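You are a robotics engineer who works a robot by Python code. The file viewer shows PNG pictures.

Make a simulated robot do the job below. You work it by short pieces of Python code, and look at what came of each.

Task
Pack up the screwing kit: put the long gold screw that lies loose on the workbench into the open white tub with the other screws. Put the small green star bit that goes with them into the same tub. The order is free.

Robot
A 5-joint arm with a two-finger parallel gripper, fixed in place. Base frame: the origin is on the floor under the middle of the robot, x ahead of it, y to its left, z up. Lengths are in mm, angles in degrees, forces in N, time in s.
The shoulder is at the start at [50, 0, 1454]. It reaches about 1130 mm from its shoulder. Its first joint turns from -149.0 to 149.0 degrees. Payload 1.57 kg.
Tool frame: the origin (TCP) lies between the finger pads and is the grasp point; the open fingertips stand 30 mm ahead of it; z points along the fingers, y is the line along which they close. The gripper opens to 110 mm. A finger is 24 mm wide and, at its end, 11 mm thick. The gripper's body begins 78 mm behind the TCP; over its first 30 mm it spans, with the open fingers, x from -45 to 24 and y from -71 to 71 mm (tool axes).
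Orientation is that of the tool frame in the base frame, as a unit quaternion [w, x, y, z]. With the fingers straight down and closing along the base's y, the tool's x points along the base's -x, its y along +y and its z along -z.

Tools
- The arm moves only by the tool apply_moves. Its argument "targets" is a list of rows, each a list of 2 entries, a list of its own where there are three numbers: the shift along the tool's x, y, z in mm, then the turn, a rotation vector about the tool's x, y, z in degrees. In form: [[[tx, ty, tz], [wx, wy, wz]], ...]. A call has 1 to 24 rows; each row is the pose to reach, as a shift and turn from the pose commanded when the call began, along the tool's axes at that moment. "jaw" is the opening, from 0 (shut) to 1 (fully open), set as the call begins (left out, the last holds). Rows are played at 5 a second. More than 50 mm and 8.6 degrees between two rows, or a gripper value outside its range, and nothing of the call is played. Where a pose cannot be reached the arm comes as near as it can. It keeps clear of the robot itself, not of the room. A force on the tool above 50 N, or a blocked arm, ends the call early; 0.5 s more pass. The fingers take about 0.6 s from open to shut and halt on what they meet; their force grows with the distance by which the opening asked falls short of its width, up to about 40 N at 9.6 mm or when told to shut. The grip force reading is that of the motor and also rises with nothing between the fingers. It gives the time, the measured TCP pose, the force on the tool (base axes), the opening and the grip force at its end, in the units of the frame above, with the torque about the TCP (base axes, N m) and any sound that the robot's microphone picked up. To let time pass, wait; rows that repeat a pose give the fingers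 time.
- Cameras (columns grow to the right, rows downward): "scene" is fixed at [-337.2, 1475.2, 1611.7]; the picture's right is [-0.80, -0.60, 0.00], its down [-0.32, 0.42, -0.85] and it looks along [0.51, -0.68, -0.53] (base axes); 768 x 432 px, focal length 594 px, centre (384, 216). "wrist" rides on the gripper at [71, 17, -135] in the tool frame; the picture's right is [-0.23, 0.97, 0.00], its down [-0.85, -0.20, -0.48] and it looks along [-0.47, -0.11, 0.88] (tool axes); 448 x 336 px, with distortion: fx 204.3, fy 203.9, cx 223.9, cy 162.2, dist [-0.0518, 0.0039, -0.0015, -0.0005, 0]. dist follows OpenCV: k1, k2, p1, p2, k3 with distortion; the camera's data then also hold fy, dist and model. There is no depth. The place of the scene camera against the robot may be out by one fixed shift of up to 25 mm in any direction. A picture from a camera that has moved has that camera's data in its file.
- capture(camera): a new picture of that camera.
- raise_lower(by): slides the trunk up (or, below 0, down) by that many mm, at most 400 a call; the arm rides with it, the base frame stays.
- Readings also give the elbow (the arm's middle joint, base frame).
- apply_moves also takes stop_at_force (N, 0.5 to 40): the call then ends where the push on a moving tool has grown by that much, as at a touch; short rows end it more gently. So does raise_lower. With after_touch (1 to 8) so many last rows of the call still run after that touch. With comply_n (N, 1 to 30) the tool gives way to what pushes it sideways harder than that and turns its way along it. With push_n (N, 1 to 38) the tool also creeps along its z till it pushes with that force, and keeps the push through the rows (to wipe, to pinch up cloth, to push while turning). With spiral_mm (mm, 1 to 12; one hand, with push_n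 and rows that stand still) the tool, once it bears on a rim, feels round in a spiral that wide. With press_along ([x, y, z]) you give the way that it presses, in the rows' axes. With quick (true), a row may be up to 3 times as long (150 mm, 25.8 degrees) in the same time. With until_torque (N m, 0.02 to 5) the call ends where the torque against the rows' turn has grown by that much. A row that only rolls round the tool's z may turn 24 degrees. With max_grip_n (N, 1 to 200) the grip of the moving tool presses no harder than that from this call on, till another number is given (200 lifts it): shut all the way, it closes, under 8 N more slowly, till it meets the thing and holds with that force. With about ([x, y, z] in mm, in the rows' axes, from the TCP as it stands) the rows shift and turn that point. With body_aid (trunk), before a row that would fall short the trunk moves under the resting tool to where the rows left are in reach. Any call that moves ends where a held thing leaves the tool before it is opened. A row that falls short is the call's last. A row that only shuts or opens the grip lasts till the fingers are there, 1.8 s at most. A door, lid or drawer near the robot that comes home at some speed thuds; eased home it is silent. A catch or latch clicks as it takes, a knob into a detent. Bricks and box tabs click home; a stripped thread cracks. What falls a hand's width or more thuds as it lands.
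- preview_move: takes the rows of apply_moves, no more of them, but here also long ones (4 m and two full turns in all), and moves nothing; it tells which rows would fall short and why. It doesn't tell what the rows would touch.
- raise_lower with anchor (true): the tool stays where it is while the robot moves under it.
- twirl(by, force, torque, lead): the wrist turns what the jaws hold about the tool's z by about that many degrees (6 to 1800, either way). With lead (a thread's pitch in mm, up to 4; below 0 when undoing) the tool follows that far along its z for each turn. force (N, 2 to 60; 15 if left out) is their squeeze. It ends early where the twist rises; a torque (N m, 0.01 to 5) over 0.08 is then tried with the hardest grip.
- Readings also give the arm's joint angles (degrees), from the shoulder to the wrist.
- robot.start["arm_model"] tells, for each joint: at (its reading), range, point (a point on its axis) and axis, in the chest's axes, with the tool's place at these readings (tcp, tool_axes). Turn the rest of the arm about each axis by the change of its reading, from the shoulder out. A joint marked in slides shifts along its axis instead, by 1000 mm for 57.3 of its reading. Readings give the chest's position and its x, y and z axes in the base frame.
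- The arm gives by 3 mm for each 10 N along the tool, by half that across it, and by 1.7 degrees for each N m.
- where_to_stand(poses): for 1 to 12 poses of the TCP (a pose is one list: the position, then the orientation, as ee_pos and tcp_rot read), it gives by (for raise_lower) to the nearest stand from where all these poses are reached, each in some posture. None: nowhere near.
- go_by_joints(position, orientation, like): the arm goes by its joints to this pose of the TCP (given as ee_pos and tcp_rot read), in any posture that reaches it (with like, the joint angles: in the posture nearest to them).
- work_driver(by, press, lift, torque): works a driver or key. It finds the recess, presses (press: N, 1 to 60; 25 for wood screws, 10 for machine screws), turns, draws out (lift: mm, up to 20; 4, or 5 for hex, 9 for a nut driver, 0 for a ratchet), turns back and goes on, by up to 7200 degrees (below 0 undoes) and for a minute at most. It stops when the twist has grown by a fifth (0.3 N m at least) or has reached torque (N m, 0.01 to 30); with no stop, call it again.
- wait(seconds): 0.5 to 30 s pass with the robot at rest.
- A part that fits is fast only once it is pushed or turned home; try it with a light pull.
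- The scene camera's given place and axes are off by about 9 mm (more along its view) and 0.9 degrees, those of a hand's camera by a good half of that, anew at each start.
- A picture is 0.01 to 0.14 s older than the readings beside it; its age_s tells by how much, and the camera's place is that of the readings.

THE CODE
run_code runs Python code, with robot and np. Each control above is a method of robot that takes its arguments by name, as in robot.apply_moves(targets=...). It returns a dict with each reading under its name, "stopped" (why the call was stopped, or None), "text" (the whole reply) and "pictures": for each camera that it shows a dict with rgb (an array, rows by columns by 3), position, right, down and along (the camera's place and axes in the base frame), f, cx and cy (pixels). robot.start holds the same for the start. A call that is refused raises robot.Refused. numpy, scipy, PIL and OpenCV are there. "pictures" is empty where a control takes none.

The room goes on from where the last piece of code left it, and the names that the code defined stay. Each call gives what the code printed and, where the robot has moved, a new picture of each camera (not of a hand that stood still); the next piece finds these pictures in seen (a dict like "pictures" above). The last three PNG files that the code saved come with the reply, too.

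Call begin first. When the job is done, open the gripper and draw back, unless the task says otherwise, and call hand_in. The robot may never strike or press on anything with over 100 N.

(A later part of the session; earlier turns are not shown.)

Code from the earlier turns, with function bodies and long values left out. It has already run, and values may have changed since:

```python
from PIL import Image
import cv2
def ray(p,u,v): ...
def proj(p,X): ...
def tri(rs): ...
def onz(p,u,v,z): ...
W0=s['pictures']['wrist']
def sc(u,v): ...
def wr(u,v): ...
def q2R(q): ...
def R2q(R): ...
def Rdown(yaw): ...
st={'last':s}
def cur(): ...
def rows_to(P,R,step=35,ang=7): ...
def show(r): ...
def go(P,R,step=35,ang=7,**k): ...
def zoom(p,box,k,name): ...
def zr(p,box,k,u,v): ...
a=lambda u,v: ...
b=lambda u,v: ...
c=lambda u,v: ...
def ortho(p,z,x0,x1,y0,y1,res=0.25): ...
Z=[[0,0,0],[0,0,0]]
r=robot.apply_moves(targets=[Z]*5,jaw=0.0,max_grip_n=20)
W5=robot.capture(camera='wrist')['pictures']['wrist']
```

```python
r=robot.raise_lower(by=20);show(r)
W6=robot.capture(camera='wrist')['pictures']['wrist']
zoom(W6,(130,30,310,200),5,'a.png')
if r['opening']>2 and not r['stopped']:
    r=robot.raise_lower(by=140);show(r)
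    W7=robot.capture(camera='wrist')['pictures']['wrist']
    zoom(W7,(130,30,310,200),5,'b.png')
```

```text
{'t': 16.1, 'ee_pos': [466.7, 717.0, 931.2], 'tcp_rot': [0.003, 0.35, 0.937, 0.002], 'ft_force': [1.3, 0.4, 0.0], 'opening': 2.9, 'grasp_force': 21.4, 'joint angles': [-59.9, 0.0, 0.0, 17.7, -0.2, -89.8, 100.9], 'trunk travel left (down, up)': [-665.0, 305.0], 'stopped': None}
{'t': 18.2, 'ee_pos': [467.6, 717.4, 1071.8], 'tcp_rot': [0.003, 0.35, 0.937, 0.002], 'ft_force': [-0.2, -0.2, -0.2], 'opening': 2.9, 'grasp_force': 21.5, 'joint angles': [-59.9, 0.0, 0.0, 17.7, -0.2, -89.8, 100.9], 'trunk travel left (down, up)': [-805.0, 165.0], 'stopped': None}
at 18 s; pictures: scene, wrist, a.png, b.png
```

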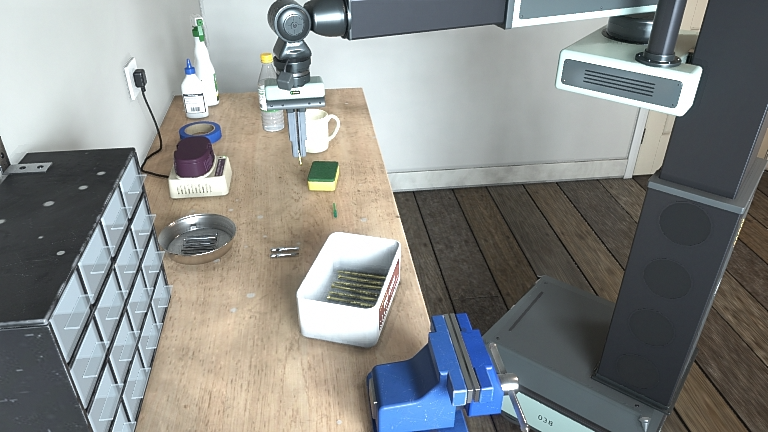

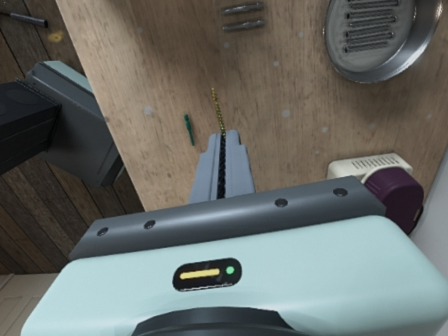

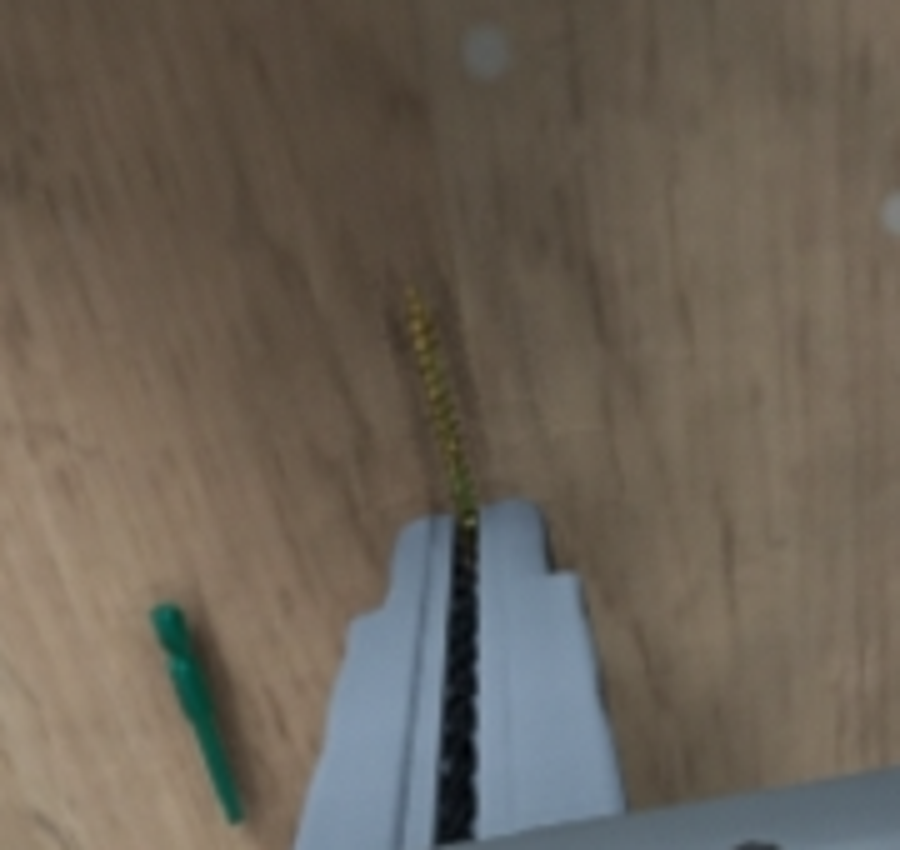

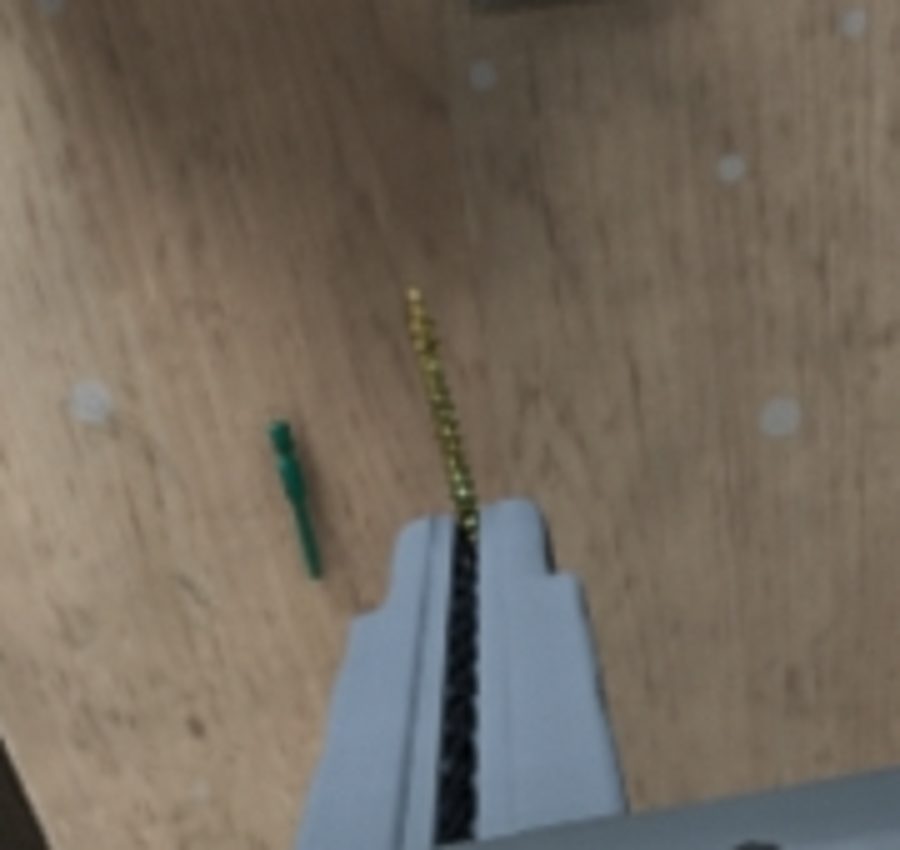

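```python
r=go([300,790,1072],Rdown(-41),step=25)
W8=robot.capture(camera='wrist')['pictures']['wrist']
r=go([225,850,1072],Rdown(-41),step=25)
W9=robot.capture(camera='wrist')['pictures']['wrist']
zoom(W8,(80,0,380,230),4,'a.png');zoom(W9,(80,0,380,230),4,'b.png')
```

```text
t: 20.2
ee_pos: [299.3, 791.1, 1071.9]
tcp_rot: [-0.003, 0.35, 0.937, 0.001]
ft_force: [-0.2, 0.9, -0.1]
ft_torque: [-0.01, 0.02, -0.01]
opening: 2.9
grasp_force: 20.8
joint angles: [-72.5, 0.0, 0.0, 17.7, 0.2, -90.0, 113.5]
elbow: [269.7, 692.9, 1308.3]
joints allow a turn about the tool's z of: [50.0, -280.0]
trunk travel left (down, up): [-805.0, 165.0]
chest position: [-0.0, -0.4, 1309.5]
chest axes: [[1.0, 0.0, 0.0001], [0.0, 1.0, -0.0001], [-0.0001, 0.0001, 1.0]]
t: 21.5
ee_pos: [224.4, 847.2, 1071.0]
tcp_rot: [-0.001, 0.351, 0.937, -0.001]
ft_force: [0.2, 0.0, -0.4]
ft_torque: [-0.01, -0.02, 0.0]
opening: 2.9
grasp_force: 21.2
joint angles: [-78.3, 0.0, 0.0, 19.8, 0.1, -90.1, 119.4]
elbow: [202.8, 749.6, 1308.6]
joints allow a turn about the tool's z of: [0.0, 0.0]
trunk travel left (down, up): [-805.0, 165.0]
chest position: [0.2, -0.6, 1309.5]
chest axes: [[1.0, 0.0, -0.0001], [0.0, 1.0, 0.0], [0.0001, 0.0, 1.0]]
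at 21 s; pictures: scene, wrist, a.png, b.png
```

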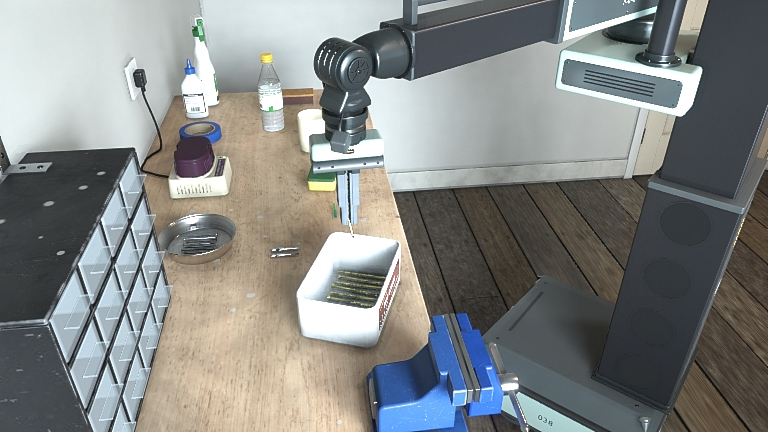

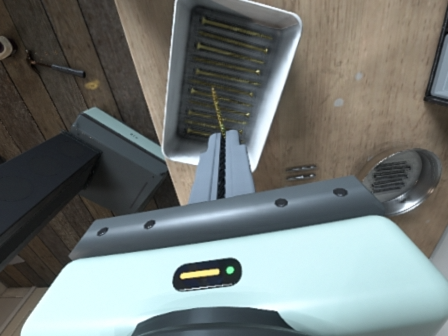

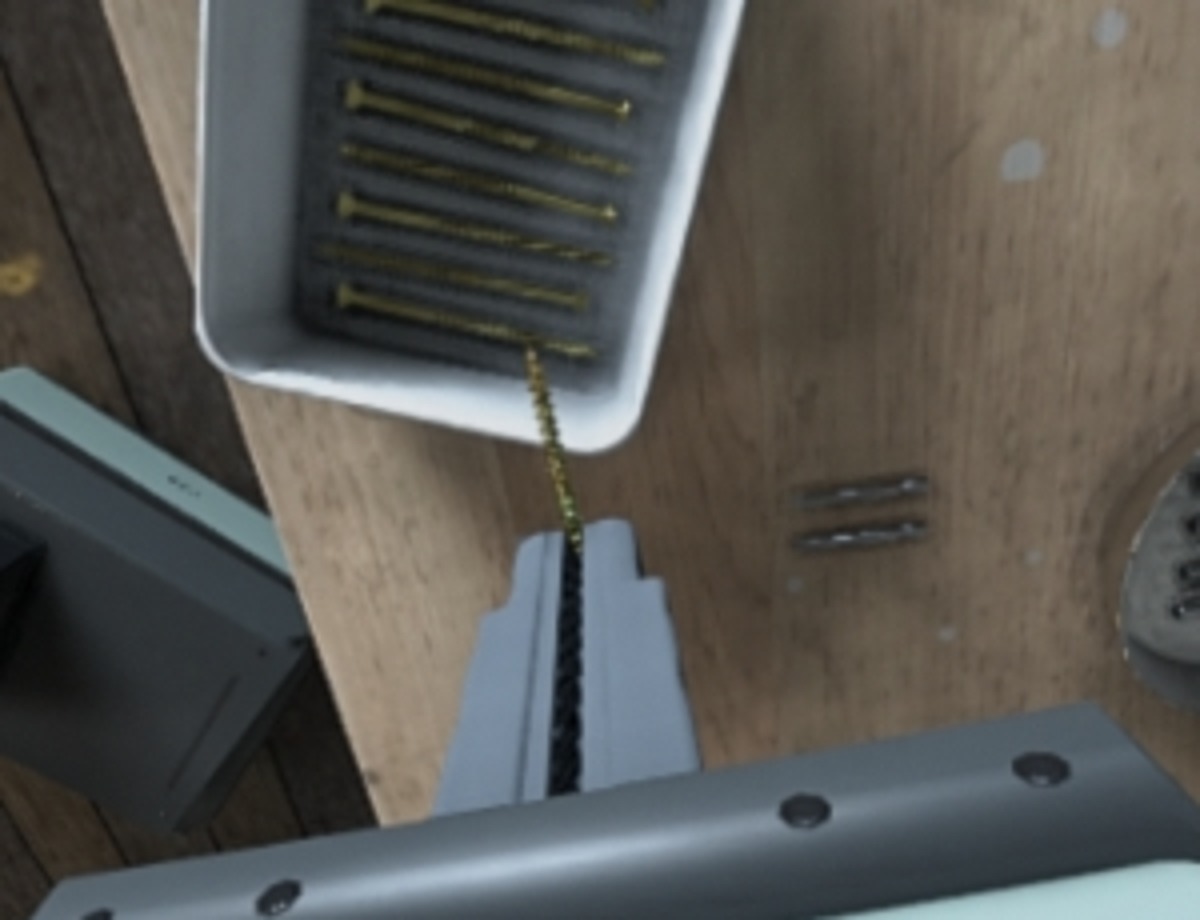

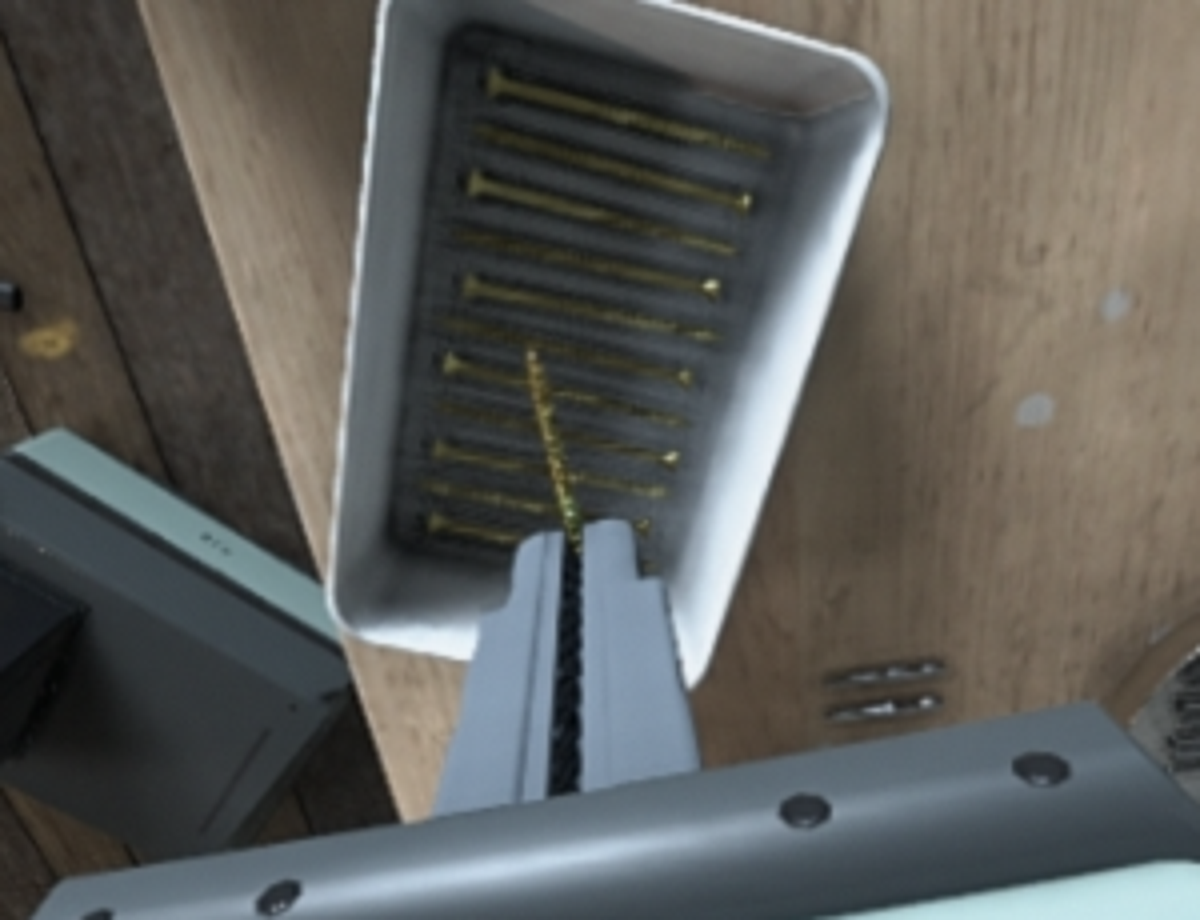

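```python
a=lambda u,v:zr(W8,(80,0),4,u,v)
b=lambda u,v:zr(W9,(80,0),4,u,v)
for k,v in dict(h1=[a(347,296),b(437,523)],h2=[a(347,206),b(440,450)],h3=[a(356,96),b(452,365)],h4=[a(608,213),b(670,458)],h5=[a(623,107),b(685,377)],corner=[a(207,352),b(336,620)],spot=[a(1022,161),b(1034,410)]).items():
    X,e=tri(v);print(k,X.round(1),np.round(e,1))
def grid(im,x0,x1,y0,y1,res):
    im=im.copy()
    for x in range(int(np.ceil(x0/50)*50),x1,50):
        u=int((x-x0)/res);cv2.line(im,(u,0),(u,im.shape[0]),(255,0,0),1);cv2.putText(im,str(x),(u+2,12),0,.4,(255,255,0))
    for y in range(int(np.ceil(y0/50)*50),y1,50):
        v=int((y1-y)/res);cv2.line(im,(0,v),(im.shape[1],v),(255,0,0),1);cv2.putText(im,str(y),(2,v-2),0,.4,(255,255,0))
    return im
B=(80,350,710,1000)
Image.fromarray(np.hstack([grid(ortho(w,970,*B,0.5),*B,0.5) for w in (W8,W9,W0)])).save('a.png')
Image.fromarray(np.hstack([grid(ortho(w,886,*B,0.5),*B,0.5) for w in (W8,W9,W0)])).save('b.png')
```

```text
h1 [201.  779.4 884.9] [0.5 0.5]
h2 [186.  805.2 881.8] [0.6 0.6]
h3 [172.6 836.6 883.9] [0.6 0.6]
h4 [262.5 857.  883.6] [0.5 0.5]
h5 [247.1 885.4 885.9] [0.2 0.2]
corner [186.5 757.9 957.4] [0.4 0.4]
spot [371.1 958.7 876.3] [0.3 0.3]
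at 21 s; pictures: a.png, b.png
```

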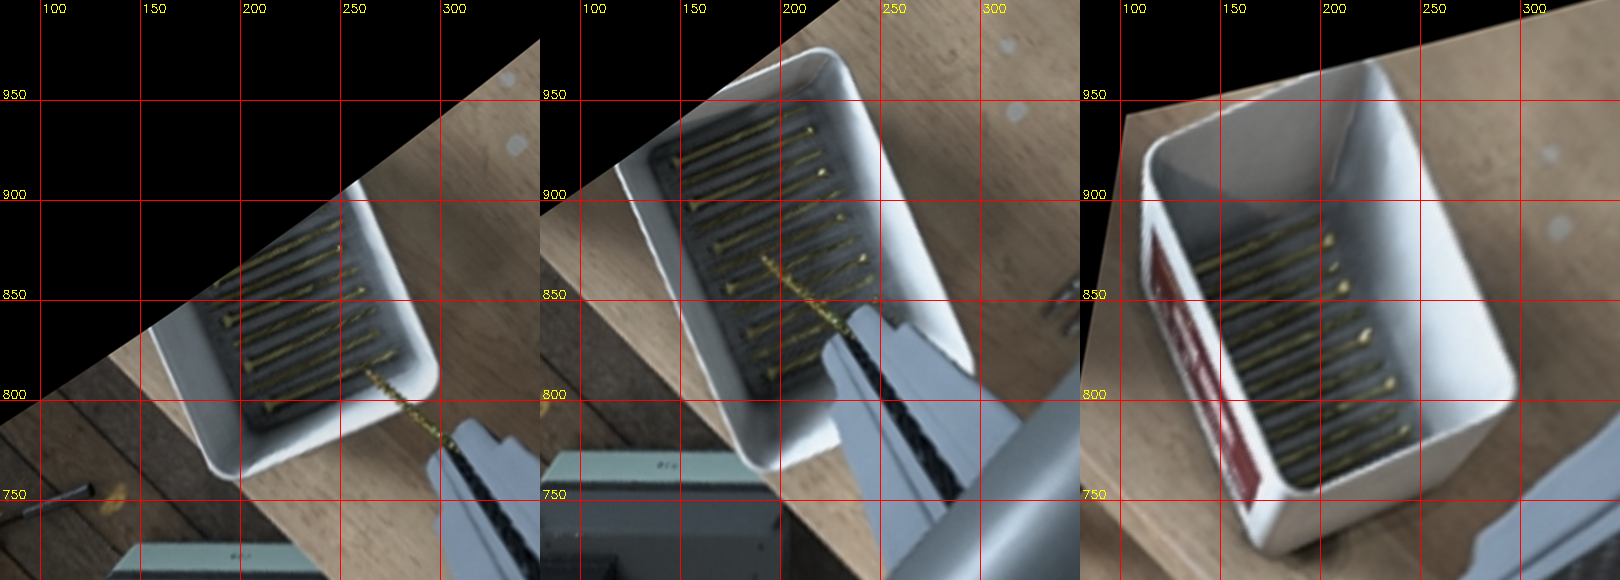

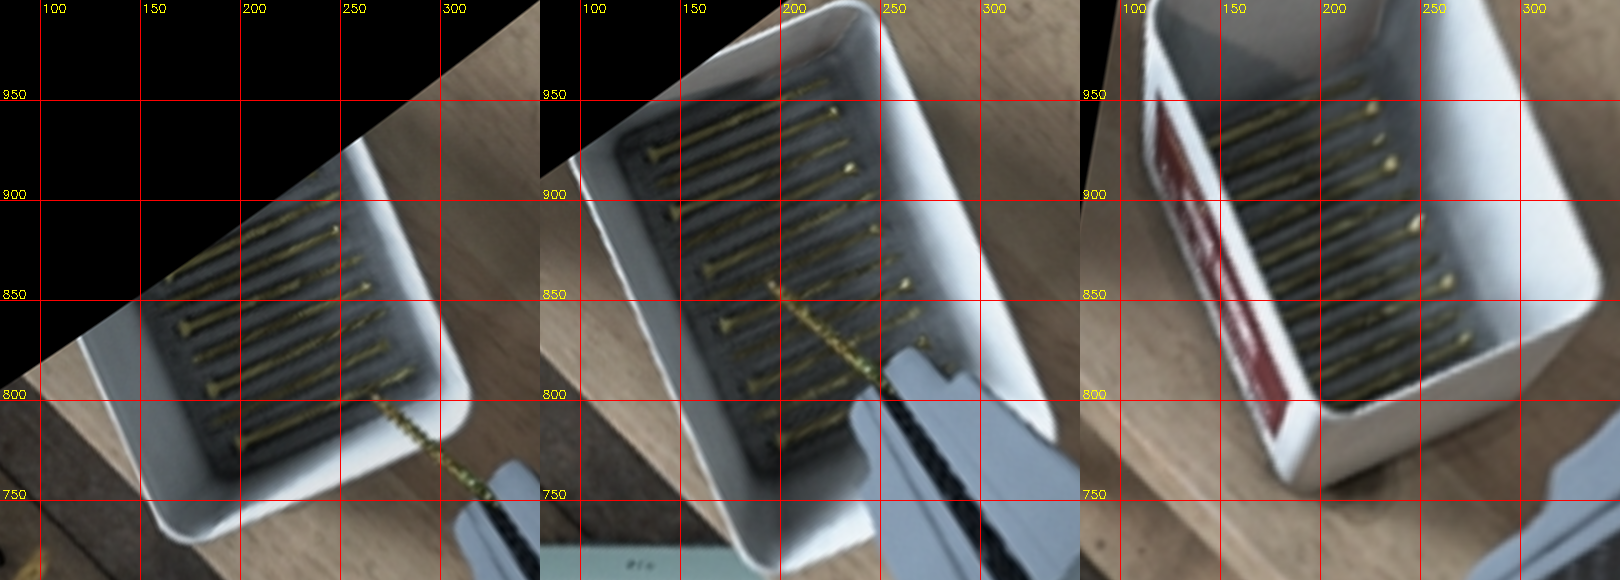

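```python
print(robot.preview_move(targets=rows_to([209,868,1071],Rdown(23),25,5))['text'])
r=go([209,868,1071],Rdown(23),step=25,ang=5)
r=robot.raise_lower(by=-65);show(r)
W10=robot.capture(camera='wrist')['pictures']['wrist']
zoom(W10,(60,0,400,230),4,'a.png')
Image.fromarray(np.hstack([grid(ortho(W10,z,*B,0.5),*B,0.5) for z in (960,886)])).save('b.png')
```

```text
every row is in reach
t: 24.6
ee_pos: [209.2, 869.9, 1071.5]
tcp_rot: [0.003, -0.199, 0.98, -0.001]
ft_force: [-0.2, 1.2, 0.4]
ft_torque: [-0.02, -0.03, 0.01]
opening: 2.9
grasp_force: 20.9
joint angles: [-79.7, 0.0, 0.0, 20.9, -0.4, -90.0, 56.7]
elbow: [192.1, 772.3, 1310.8]
joints allow a turn about the tool's z of: [110.0, -220.0]
trunk travel left (down, up): [-805.0, 165.0]
chest position: [0.1, -0.5, 1309.5]
chest axes: [[1.0, 0.0, 0.0], [0.0, 1.0, -0.0001], [0.0, 0.0001, 1.0]]
{'t': 25.9, 'ee_pos': [210.0, 869.8, 1006.3], 'tcp_rot': [0.003, -0.197, 0.98, -0.001], 'ft_force': [0.7, 0.4, 0.3], 'opening': 2.9, 'grasp_force': 21.3, 'joint angles': [-79.6, 0.0, 0.0, 20.9, -0.4, -90.0, 56.7], 'trunk travel left (down, up)': [-740.0, 230.0], 'stopped': None}
at 26 s; pictures: scene, wrist, a.png, b.png
```

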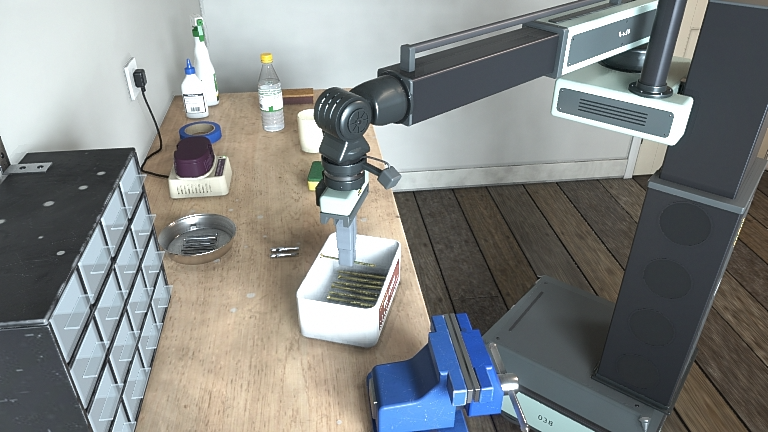

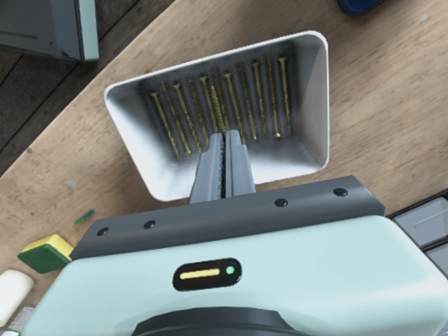

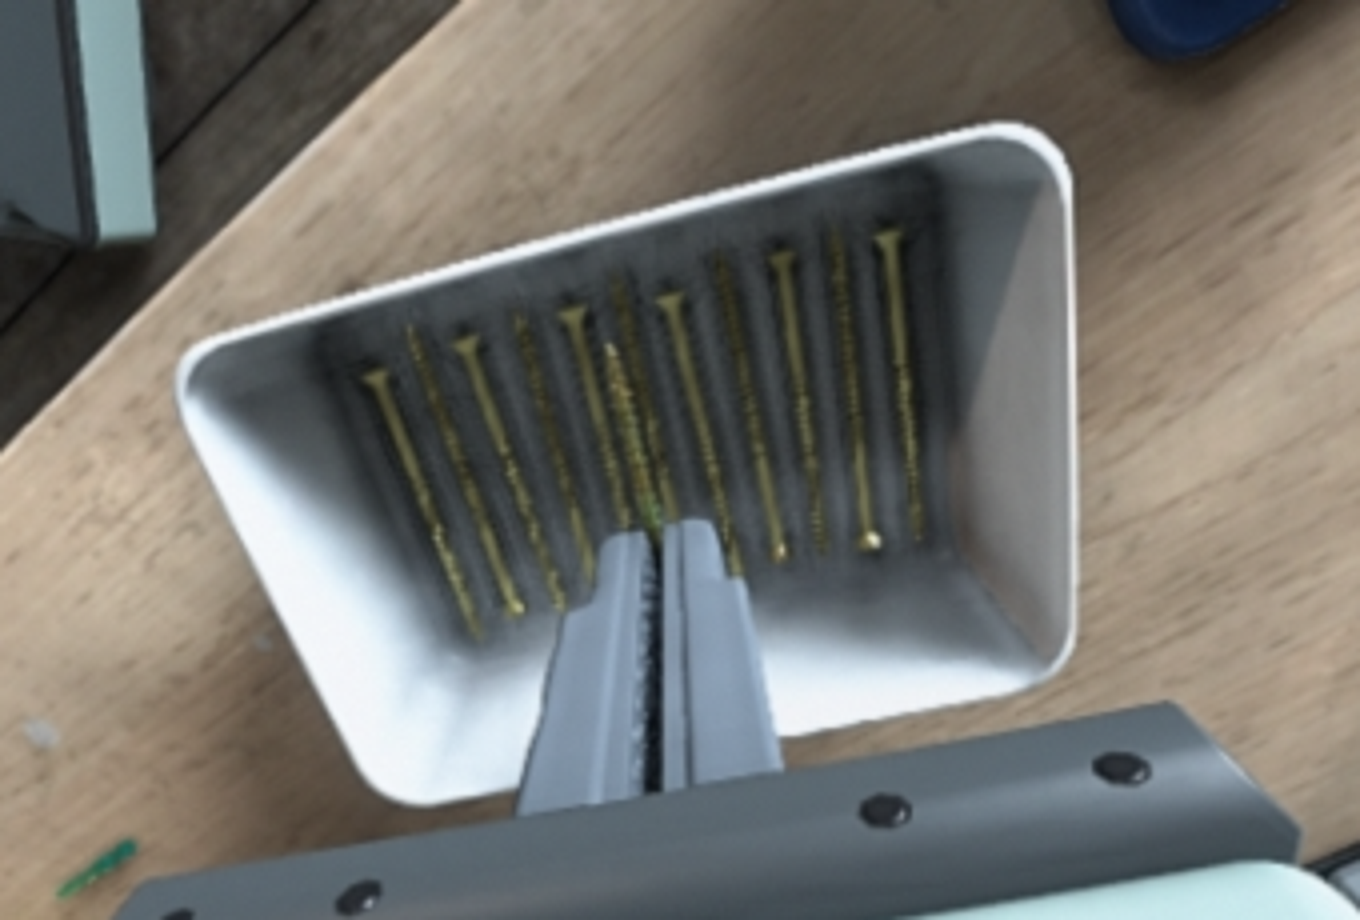

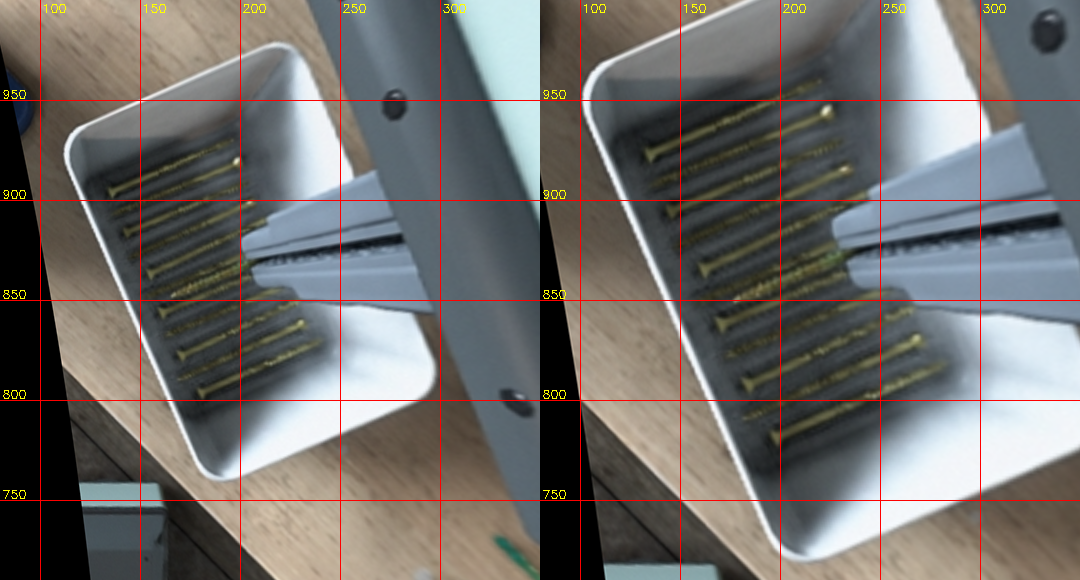

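```python
p,R=cur()
r=go([207.5,869,p[2]],Rdown(23))
p,R=cur()
r=robot.raise_lower(by=float(924-p[2]),stop_at_force=2.5);show(r)
W11=robot.capture(camera='wrist')['pictures']['wrist']
zoom(W11,(60,0,400,230),4,'a.png')
```

```text
t: 26.5
ee_pos: [207.1, 869.6, 1006.0]
tcp_rot: [-0.001, -0.203, 0.979, -0.005]
ft_force: [-1.0, 1.1, 0.2]
ft_torque: [-0.01, 0.02, 0.0]
opening: 2.9
grasp_force: 21.2
joint angles: [-79.7, 0.0, 0.0, 20.9, -0.1, -90.4, 56.3]
elbow: [189.4, 772.6, 1241.7]
joints allow a turn about the tool's z of: [110.0, -220.0]
trunk travel left (down, up): [-740.0, 230.0]
chest position: [0.1, -0.1, 1244.7]
chest axes: [[1.0, 0.0, 0.0], [0.0, 1.0, -0.0001], [0.0, 0.0001, 1.0]]
{'t': 32.1, 'ee_pos': [208.0, 870.5, 924.3], 'tcp_rot': [-0.001, -0.203, 0.979, -0.005], 'ft_force': [0.5, -0.2, -0.3], 'opening': 2.9, 'grasp_force': 21.5, 'joint angles': [-79.7, 0.0, 0.0, 21.0, 0.0, -90.4, 56.3], 'trunk travel left (down, up)': [-658.0, 312.0], 'stopped': None}
at 32 s; pictures: scene, wrist, a.png
```

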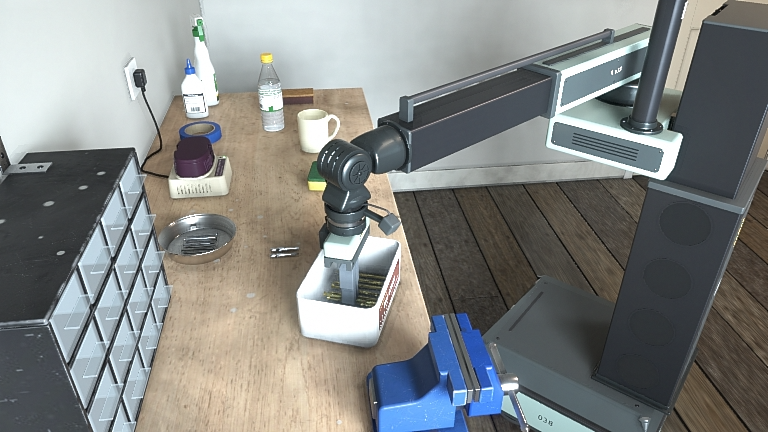

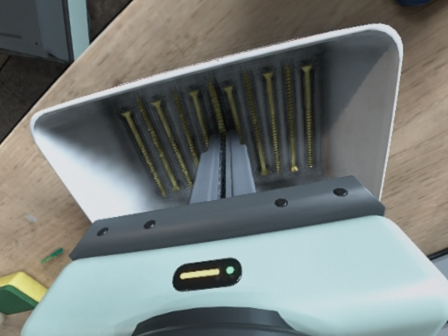

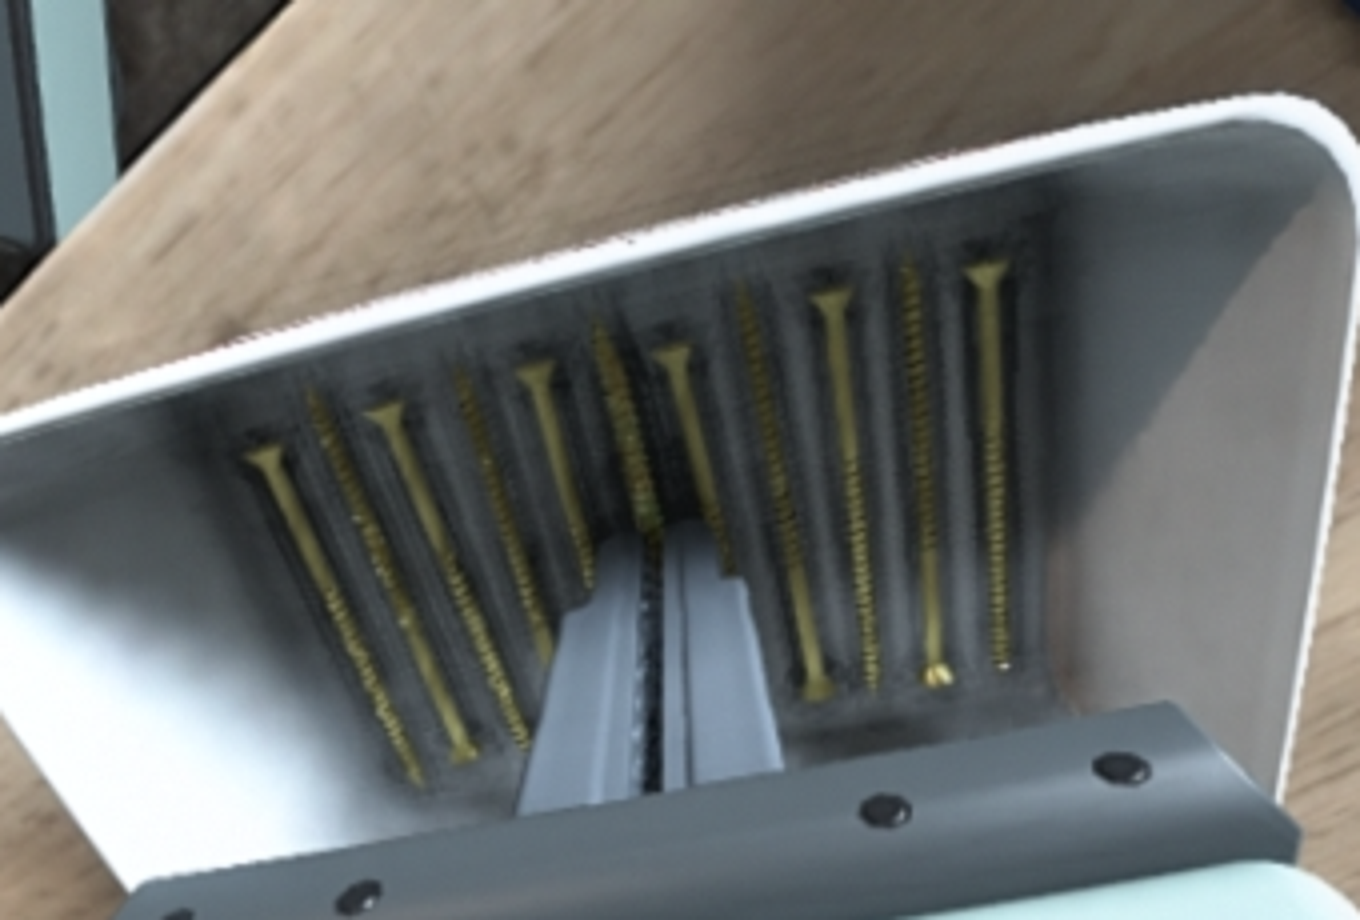

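```python
r=robot.apply_moves(targets=[[[0,4,0],[0,0,0]],[[0,8,0],[0,0,0]]],stop_at_force=3);show(r)
r=robot.raise_lower(by=-3,stop_at_force=2);show(r)
r=robot.apply_moves(targets=[Z]*4,jaw=0.15);st['last']=r;print(r['text'])
r=robot.raise_lower(by=90);show(r)
W12=robot.capture(camera='wrist')['pictures']['wrist']
zoom(W12,(60,0,400,230),4,'a.png')
```

```text
{'t': 32.9, 'ee_pos': [205.3, 877.1, 924.3], 'tcp_rot': [-0.001, -0.203, 0.979, -0.005], 'ft_force': [0.7, -0.7, 0.2], 'opening': 2.9, 'grasp_force': 21.1, 'joint angles': [-80.0, 0.0, 0.0, 21.3, 0.0, -90.4, 56.6], 'trunk travel left (down, up)': [-658.0, 312.0], 'stopped': None}
{'t': 33.7, 'ee_pos': [206.7, 877.9, 921.2], 'tcp_rot': [-0.001, -0.203, 0.979, -0.005], 'ft_force': [0.4, 0.5, -0.1], 'opening': 2.9, 'grasp_force': 21.4, 'joint angles': [-79.9, 0.0, 0.0, 21.4, 0.0, -90.4, 56.5], 'trunk travel left (down, up)': [-655.0, 315.0], 'stopped': None}
t: 34.9
ee_pos: [206.3, 877.7, 921.4]
tcp_rot: [-0.001, -0.203, 0.979, -0.005]
ft_force: [-0.8, 1.0, -0.4]
mean force: [-0.04, -0.16, 0.16]
ft_torque: [0.0, 0.02, 0.0]
opening: 16.8
grasp_force: 0.2
joint angles: [-79.9, 0.0, 0.0, 21.4, 0.0, -90.4, 56.6]
elbow: [189.0, 779.9, 1157.3]
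joints allow a turn about the tool's z of: [110.0, -220.0]
trunk travel left (down, up): [-655.0, 315.0]
chest position: [0.3, -0.5, 1159.2]
chest axes: [[1.0, 0.0, 0.0001], [0.0, 1.0, -0.0001], [-0.0001, 0.0001, 1.0]]
{'t': 36.5, 'ee_pos': [205.3, 877.6, 1011.3], 'tcp_rot': [-0.001, -0.203, 0.979, -0.005], 'ft_force': [0.3, 0.4, 1.2], 'opening': 16.8, 'grasp_force': 0.0, 'joint angles': [-79.9, 0.0, 0.0, 21.3, 0.0, -90.4, 56.5], 'trunk travel left (down, up)': [-745.0, 225.0], 'stopped': None}
at 36 s; pictures: scene, wrist, a.png
```

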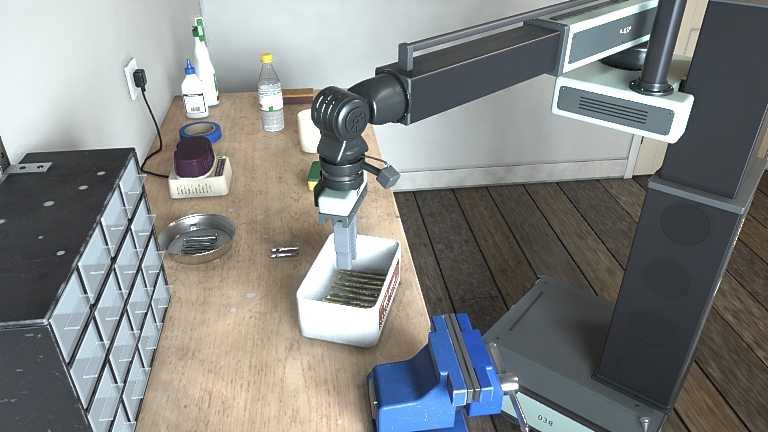

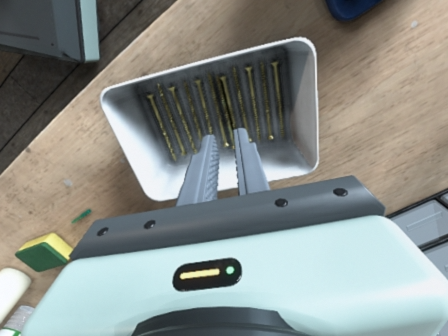

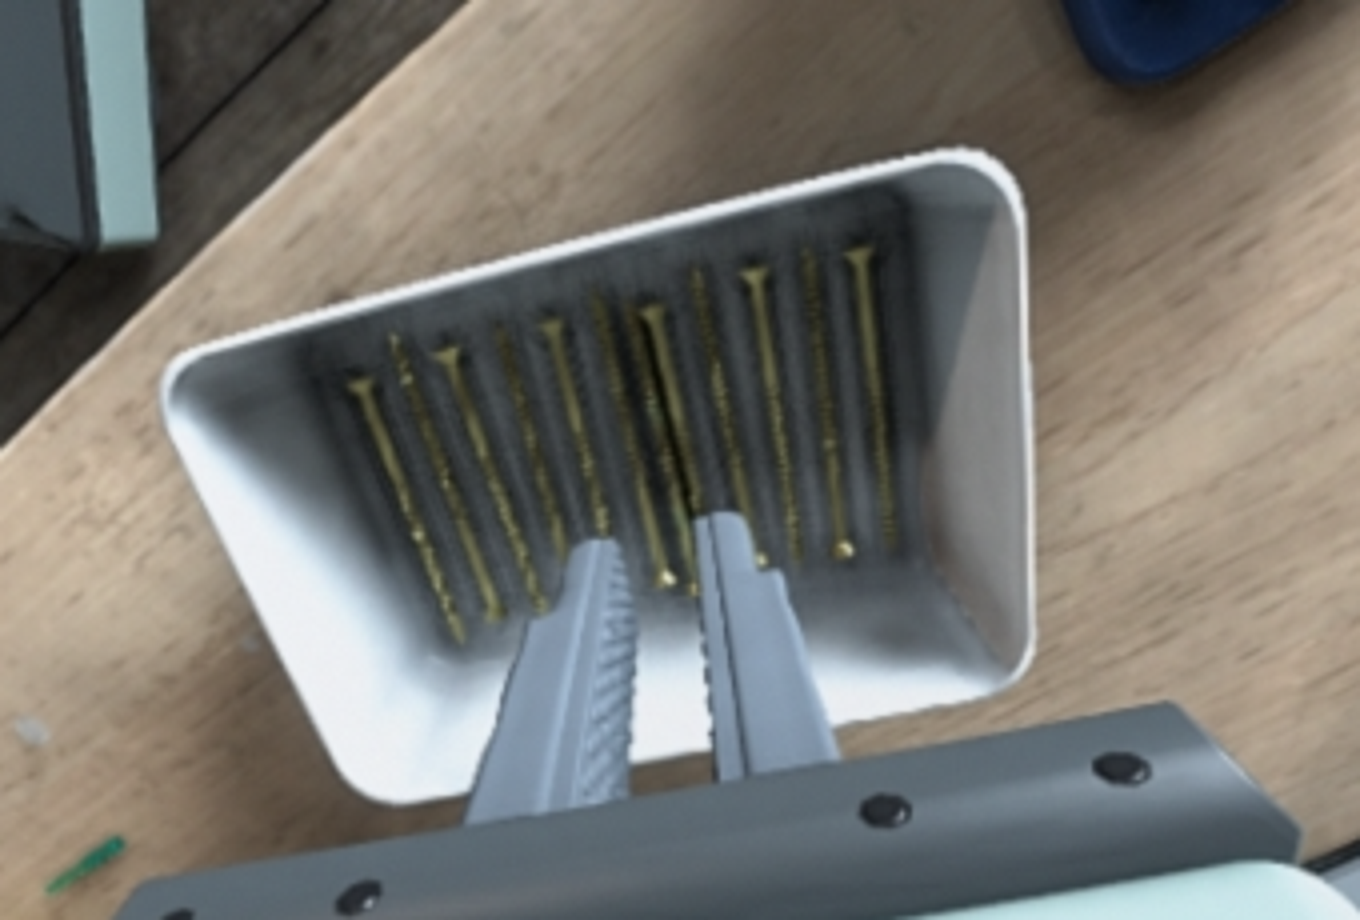

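```python
r=robot.raise_lower(by=30);show(r)
r=go([439,655,1041],Rdown(-46),step=30,ang=6,jaw=0.27)
r=go([439,655,cur()[0][2]],Rdown(-46))
r=robot.raise_lower(by=float(932-cur()[0][2]));show(r)
W13=robot.capture(camera='wrist')['pictures']['wrist']
zoom(W13,(150,70,300,210),7,'b.png')
B2=(390,500,600,710)
Image.fromarray(np.hstack([grid(ortho(w,884,*B2,0.2),*B2,0.2) for w in (W6,W13)])).save('a.png')
```

```text
{'t': 37.5, 'ee_pos': [205.6, 877.7, 1041.4], 'tcp_rot': [-0.001, -0.203, 0.979, -0.005], 'ft_force': [0.7, -0.1, -1.0], 'opening': 16.8, 'grasp_force': 0.1, 'joint angles': [-79.9, 0.0, 0.0, 21.4, 0.0, -90.4, 56.5], 'trunk travel left (down, up)': [-775.0, 195.0], 'stopped': None}
t: 40.4
ee_pos: [439.0, 652.9, 1041.1]
tcp_rot: [-0.003, 0.393, 0.919, 0.005]
ft_force: [0.2, -0.7, 0.3]
ft_torque: [-0.01, 0.0, 0.0]
opening: 30.1
grasp_force: 0.1
joint angles: [-59.1, 0.0, 0.0, 13.6, 0.3, -89.6, 105.5]
elbow: [390.2, 562.6, 1281.2]
joints allow a turn about the tool's z of: [0.0, 0.0]
trunk travel left (down, up): [-775.0, 195.0]
chest position: [-0.2, 0.2, 1279.9]
chest axes: [[1.0, 0.0, -0.0001], [0.0, 1.0, 0.0001], [0.0001, -0.0001, 1.0]]
t: 41.1
ee_pos: [438.3, 654.8, 1042.8]
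tcp_rot: [0.001, 0.388, 0.922, -0.003]
ft_force: [-0.7, -0.7, 0.1]
ft_torque: [0.04, -0.03, 0.01]
opening: 30.1
grasp_force: 0.1
joint angles: [-59.3, 0.0, 0.0, 13.9, -0.1, -90.3, 105.1]
elbow: [389.9, 571.5, 1281.7]
joints allow a turn about the tool's z of: [0.0, 0.0]
trunk travel left (down, up): [-775.0, 195.0]
chest position: [-0.3, 0.2, 1279.9]
chest axes: [[1.0, 0.0, 0.0], [0.0, 1.0, 0.0001], [0.0, -0.0001, 1.0]]
{'t': 42.7, 'ee_pos': [438.5, 655.6, 930.0], 'tcp_rot': [0.002, 0.388, 0.922, -0.003], 'ft_force': [-0.2, -0.1, 0.6], 'opening': 30.1, 'grasp_force': 0.1, 'joint angles': [-59.3, 0.0, 0.0, 13.9, -0.1, -90.2, 105.1], 'trunk travel left (down, up)': [-664.0, 306.0], 'stopped': None}
at 43 s; pictures: scene, wrist, b.png, a.png
```

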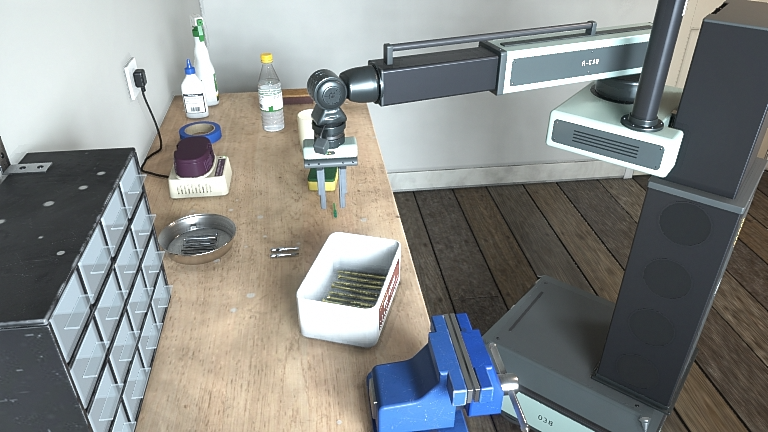

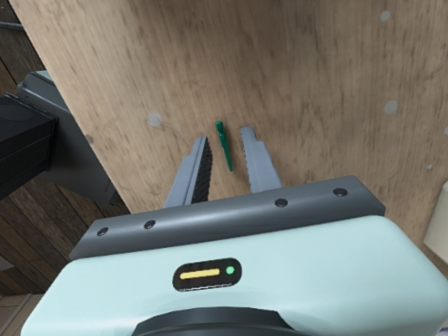

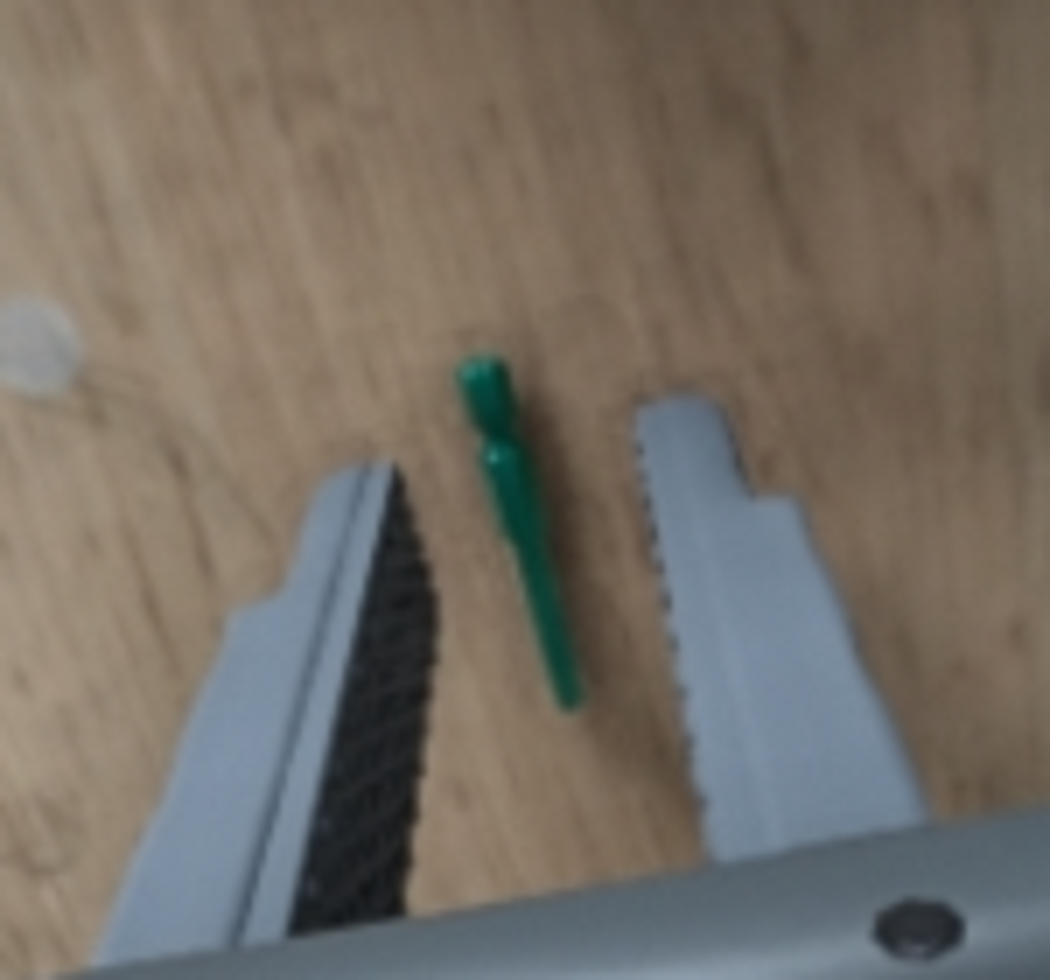

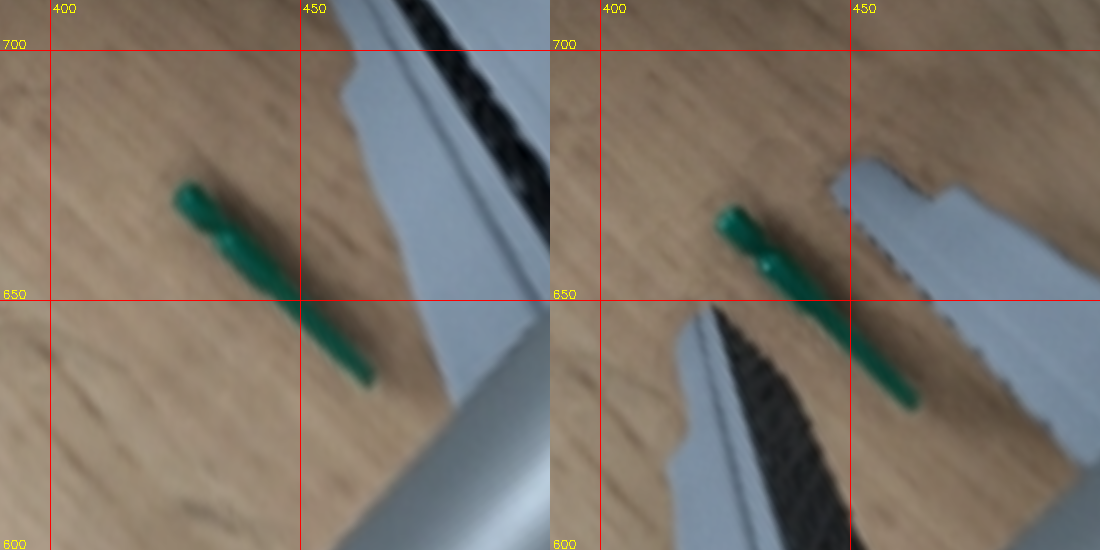

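```python
r=robot.apply_moves(targets=[[[0,-1.5,0],[0,0,0]]]);show(r)
r=robot.raise_lower(by=-24,stop_at_force=3);show(r)
r=robot.raise_lower(by=1.5);show(r)
r=robot.wait(seconds=0.6);st['last']=r;print(r['text'])
W14=robot.capture(camera='wrist')['pictures']['wrist']
zoom(W14,(150,70,300,210),7,'b.png')
```

```text
{'t': 43.2, 'ee_pos': [438.7, 654.3, 931.4], 'tcp_rot': [0.001, 0.388, 0.922, -0.003], 'ft_force': [-0.1, -0.1, -0.2], 'opening': 30.1, 'grasp_force': 0.0, 'joint angles': [-59.4, 0.0, 0.0, 13.8, -0.1, -90.2, 105.1], 'trunk travel left (down, up)': [-664.0, 306.0], 'stopped': None}
{'t': 45.3, 'ee_pos': [437.2, 653.4, 909.9], 'tcp_rot': [0.0, 0.388, 0.922, -0.002], 'ft_force': [-1.1, -1.1, 4.8], 'opening': 30.0, 'grasp_force': 0.0, 'joint angles': [-59.3, 0.0, 0.0, 13.8, 0.0, -90.2, 105.1], 'trunk travel left (down, up)': [-643.0, 327.0], 'stopped': 'the force on the tool changed by as much as was asked; the commanded pose is now the measured one'}
{'t': 45.9, 'ee_pos': [437.8, 654.3, 911.0], 'tcp_rot': [0.001, 0.388, 0.922, -0.003], 'ft_force': [0.4, 0.3, -0.1], 'opening': 30.1, 'grasp_force': 0.1, 'joint angles': [-59.3, 0.0, 0.0, 13.9, -0.1, -90.2, 105.1], 'trunk travel left (down, up)': [-645.0, 325.0], 'stopped': None}
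t: 46.5
ee_pos: [437.9, 654.3, 910.8]
tcp_rot: [0.001, 0.388, 0.922, -0.003]
ft_force: [0.7, -0.7, -0.6]
mean force: [0.12, 0.16, 0.09]
ft_torque: [0.02, 0.01, 0.02]
opening: 30.1
grasp_force: 0.1
joint angles: [-59.3, 0.0, 0.0, 13.9, -0.1, -90.2, 105.1]
elbow: [390.3, 571.3, 1150.0]
trunk travel left (down, up): [-645.0, 325.0]
chest position: [0.0, 1.3, 1150.0]
chest axes: [[1.0, 0.0, 0.0], [0.0, 1.0, -0.0001], [0.0, 0.0001, 1.0]]
at 47 s; pictures: scene, wrist, b.png
```

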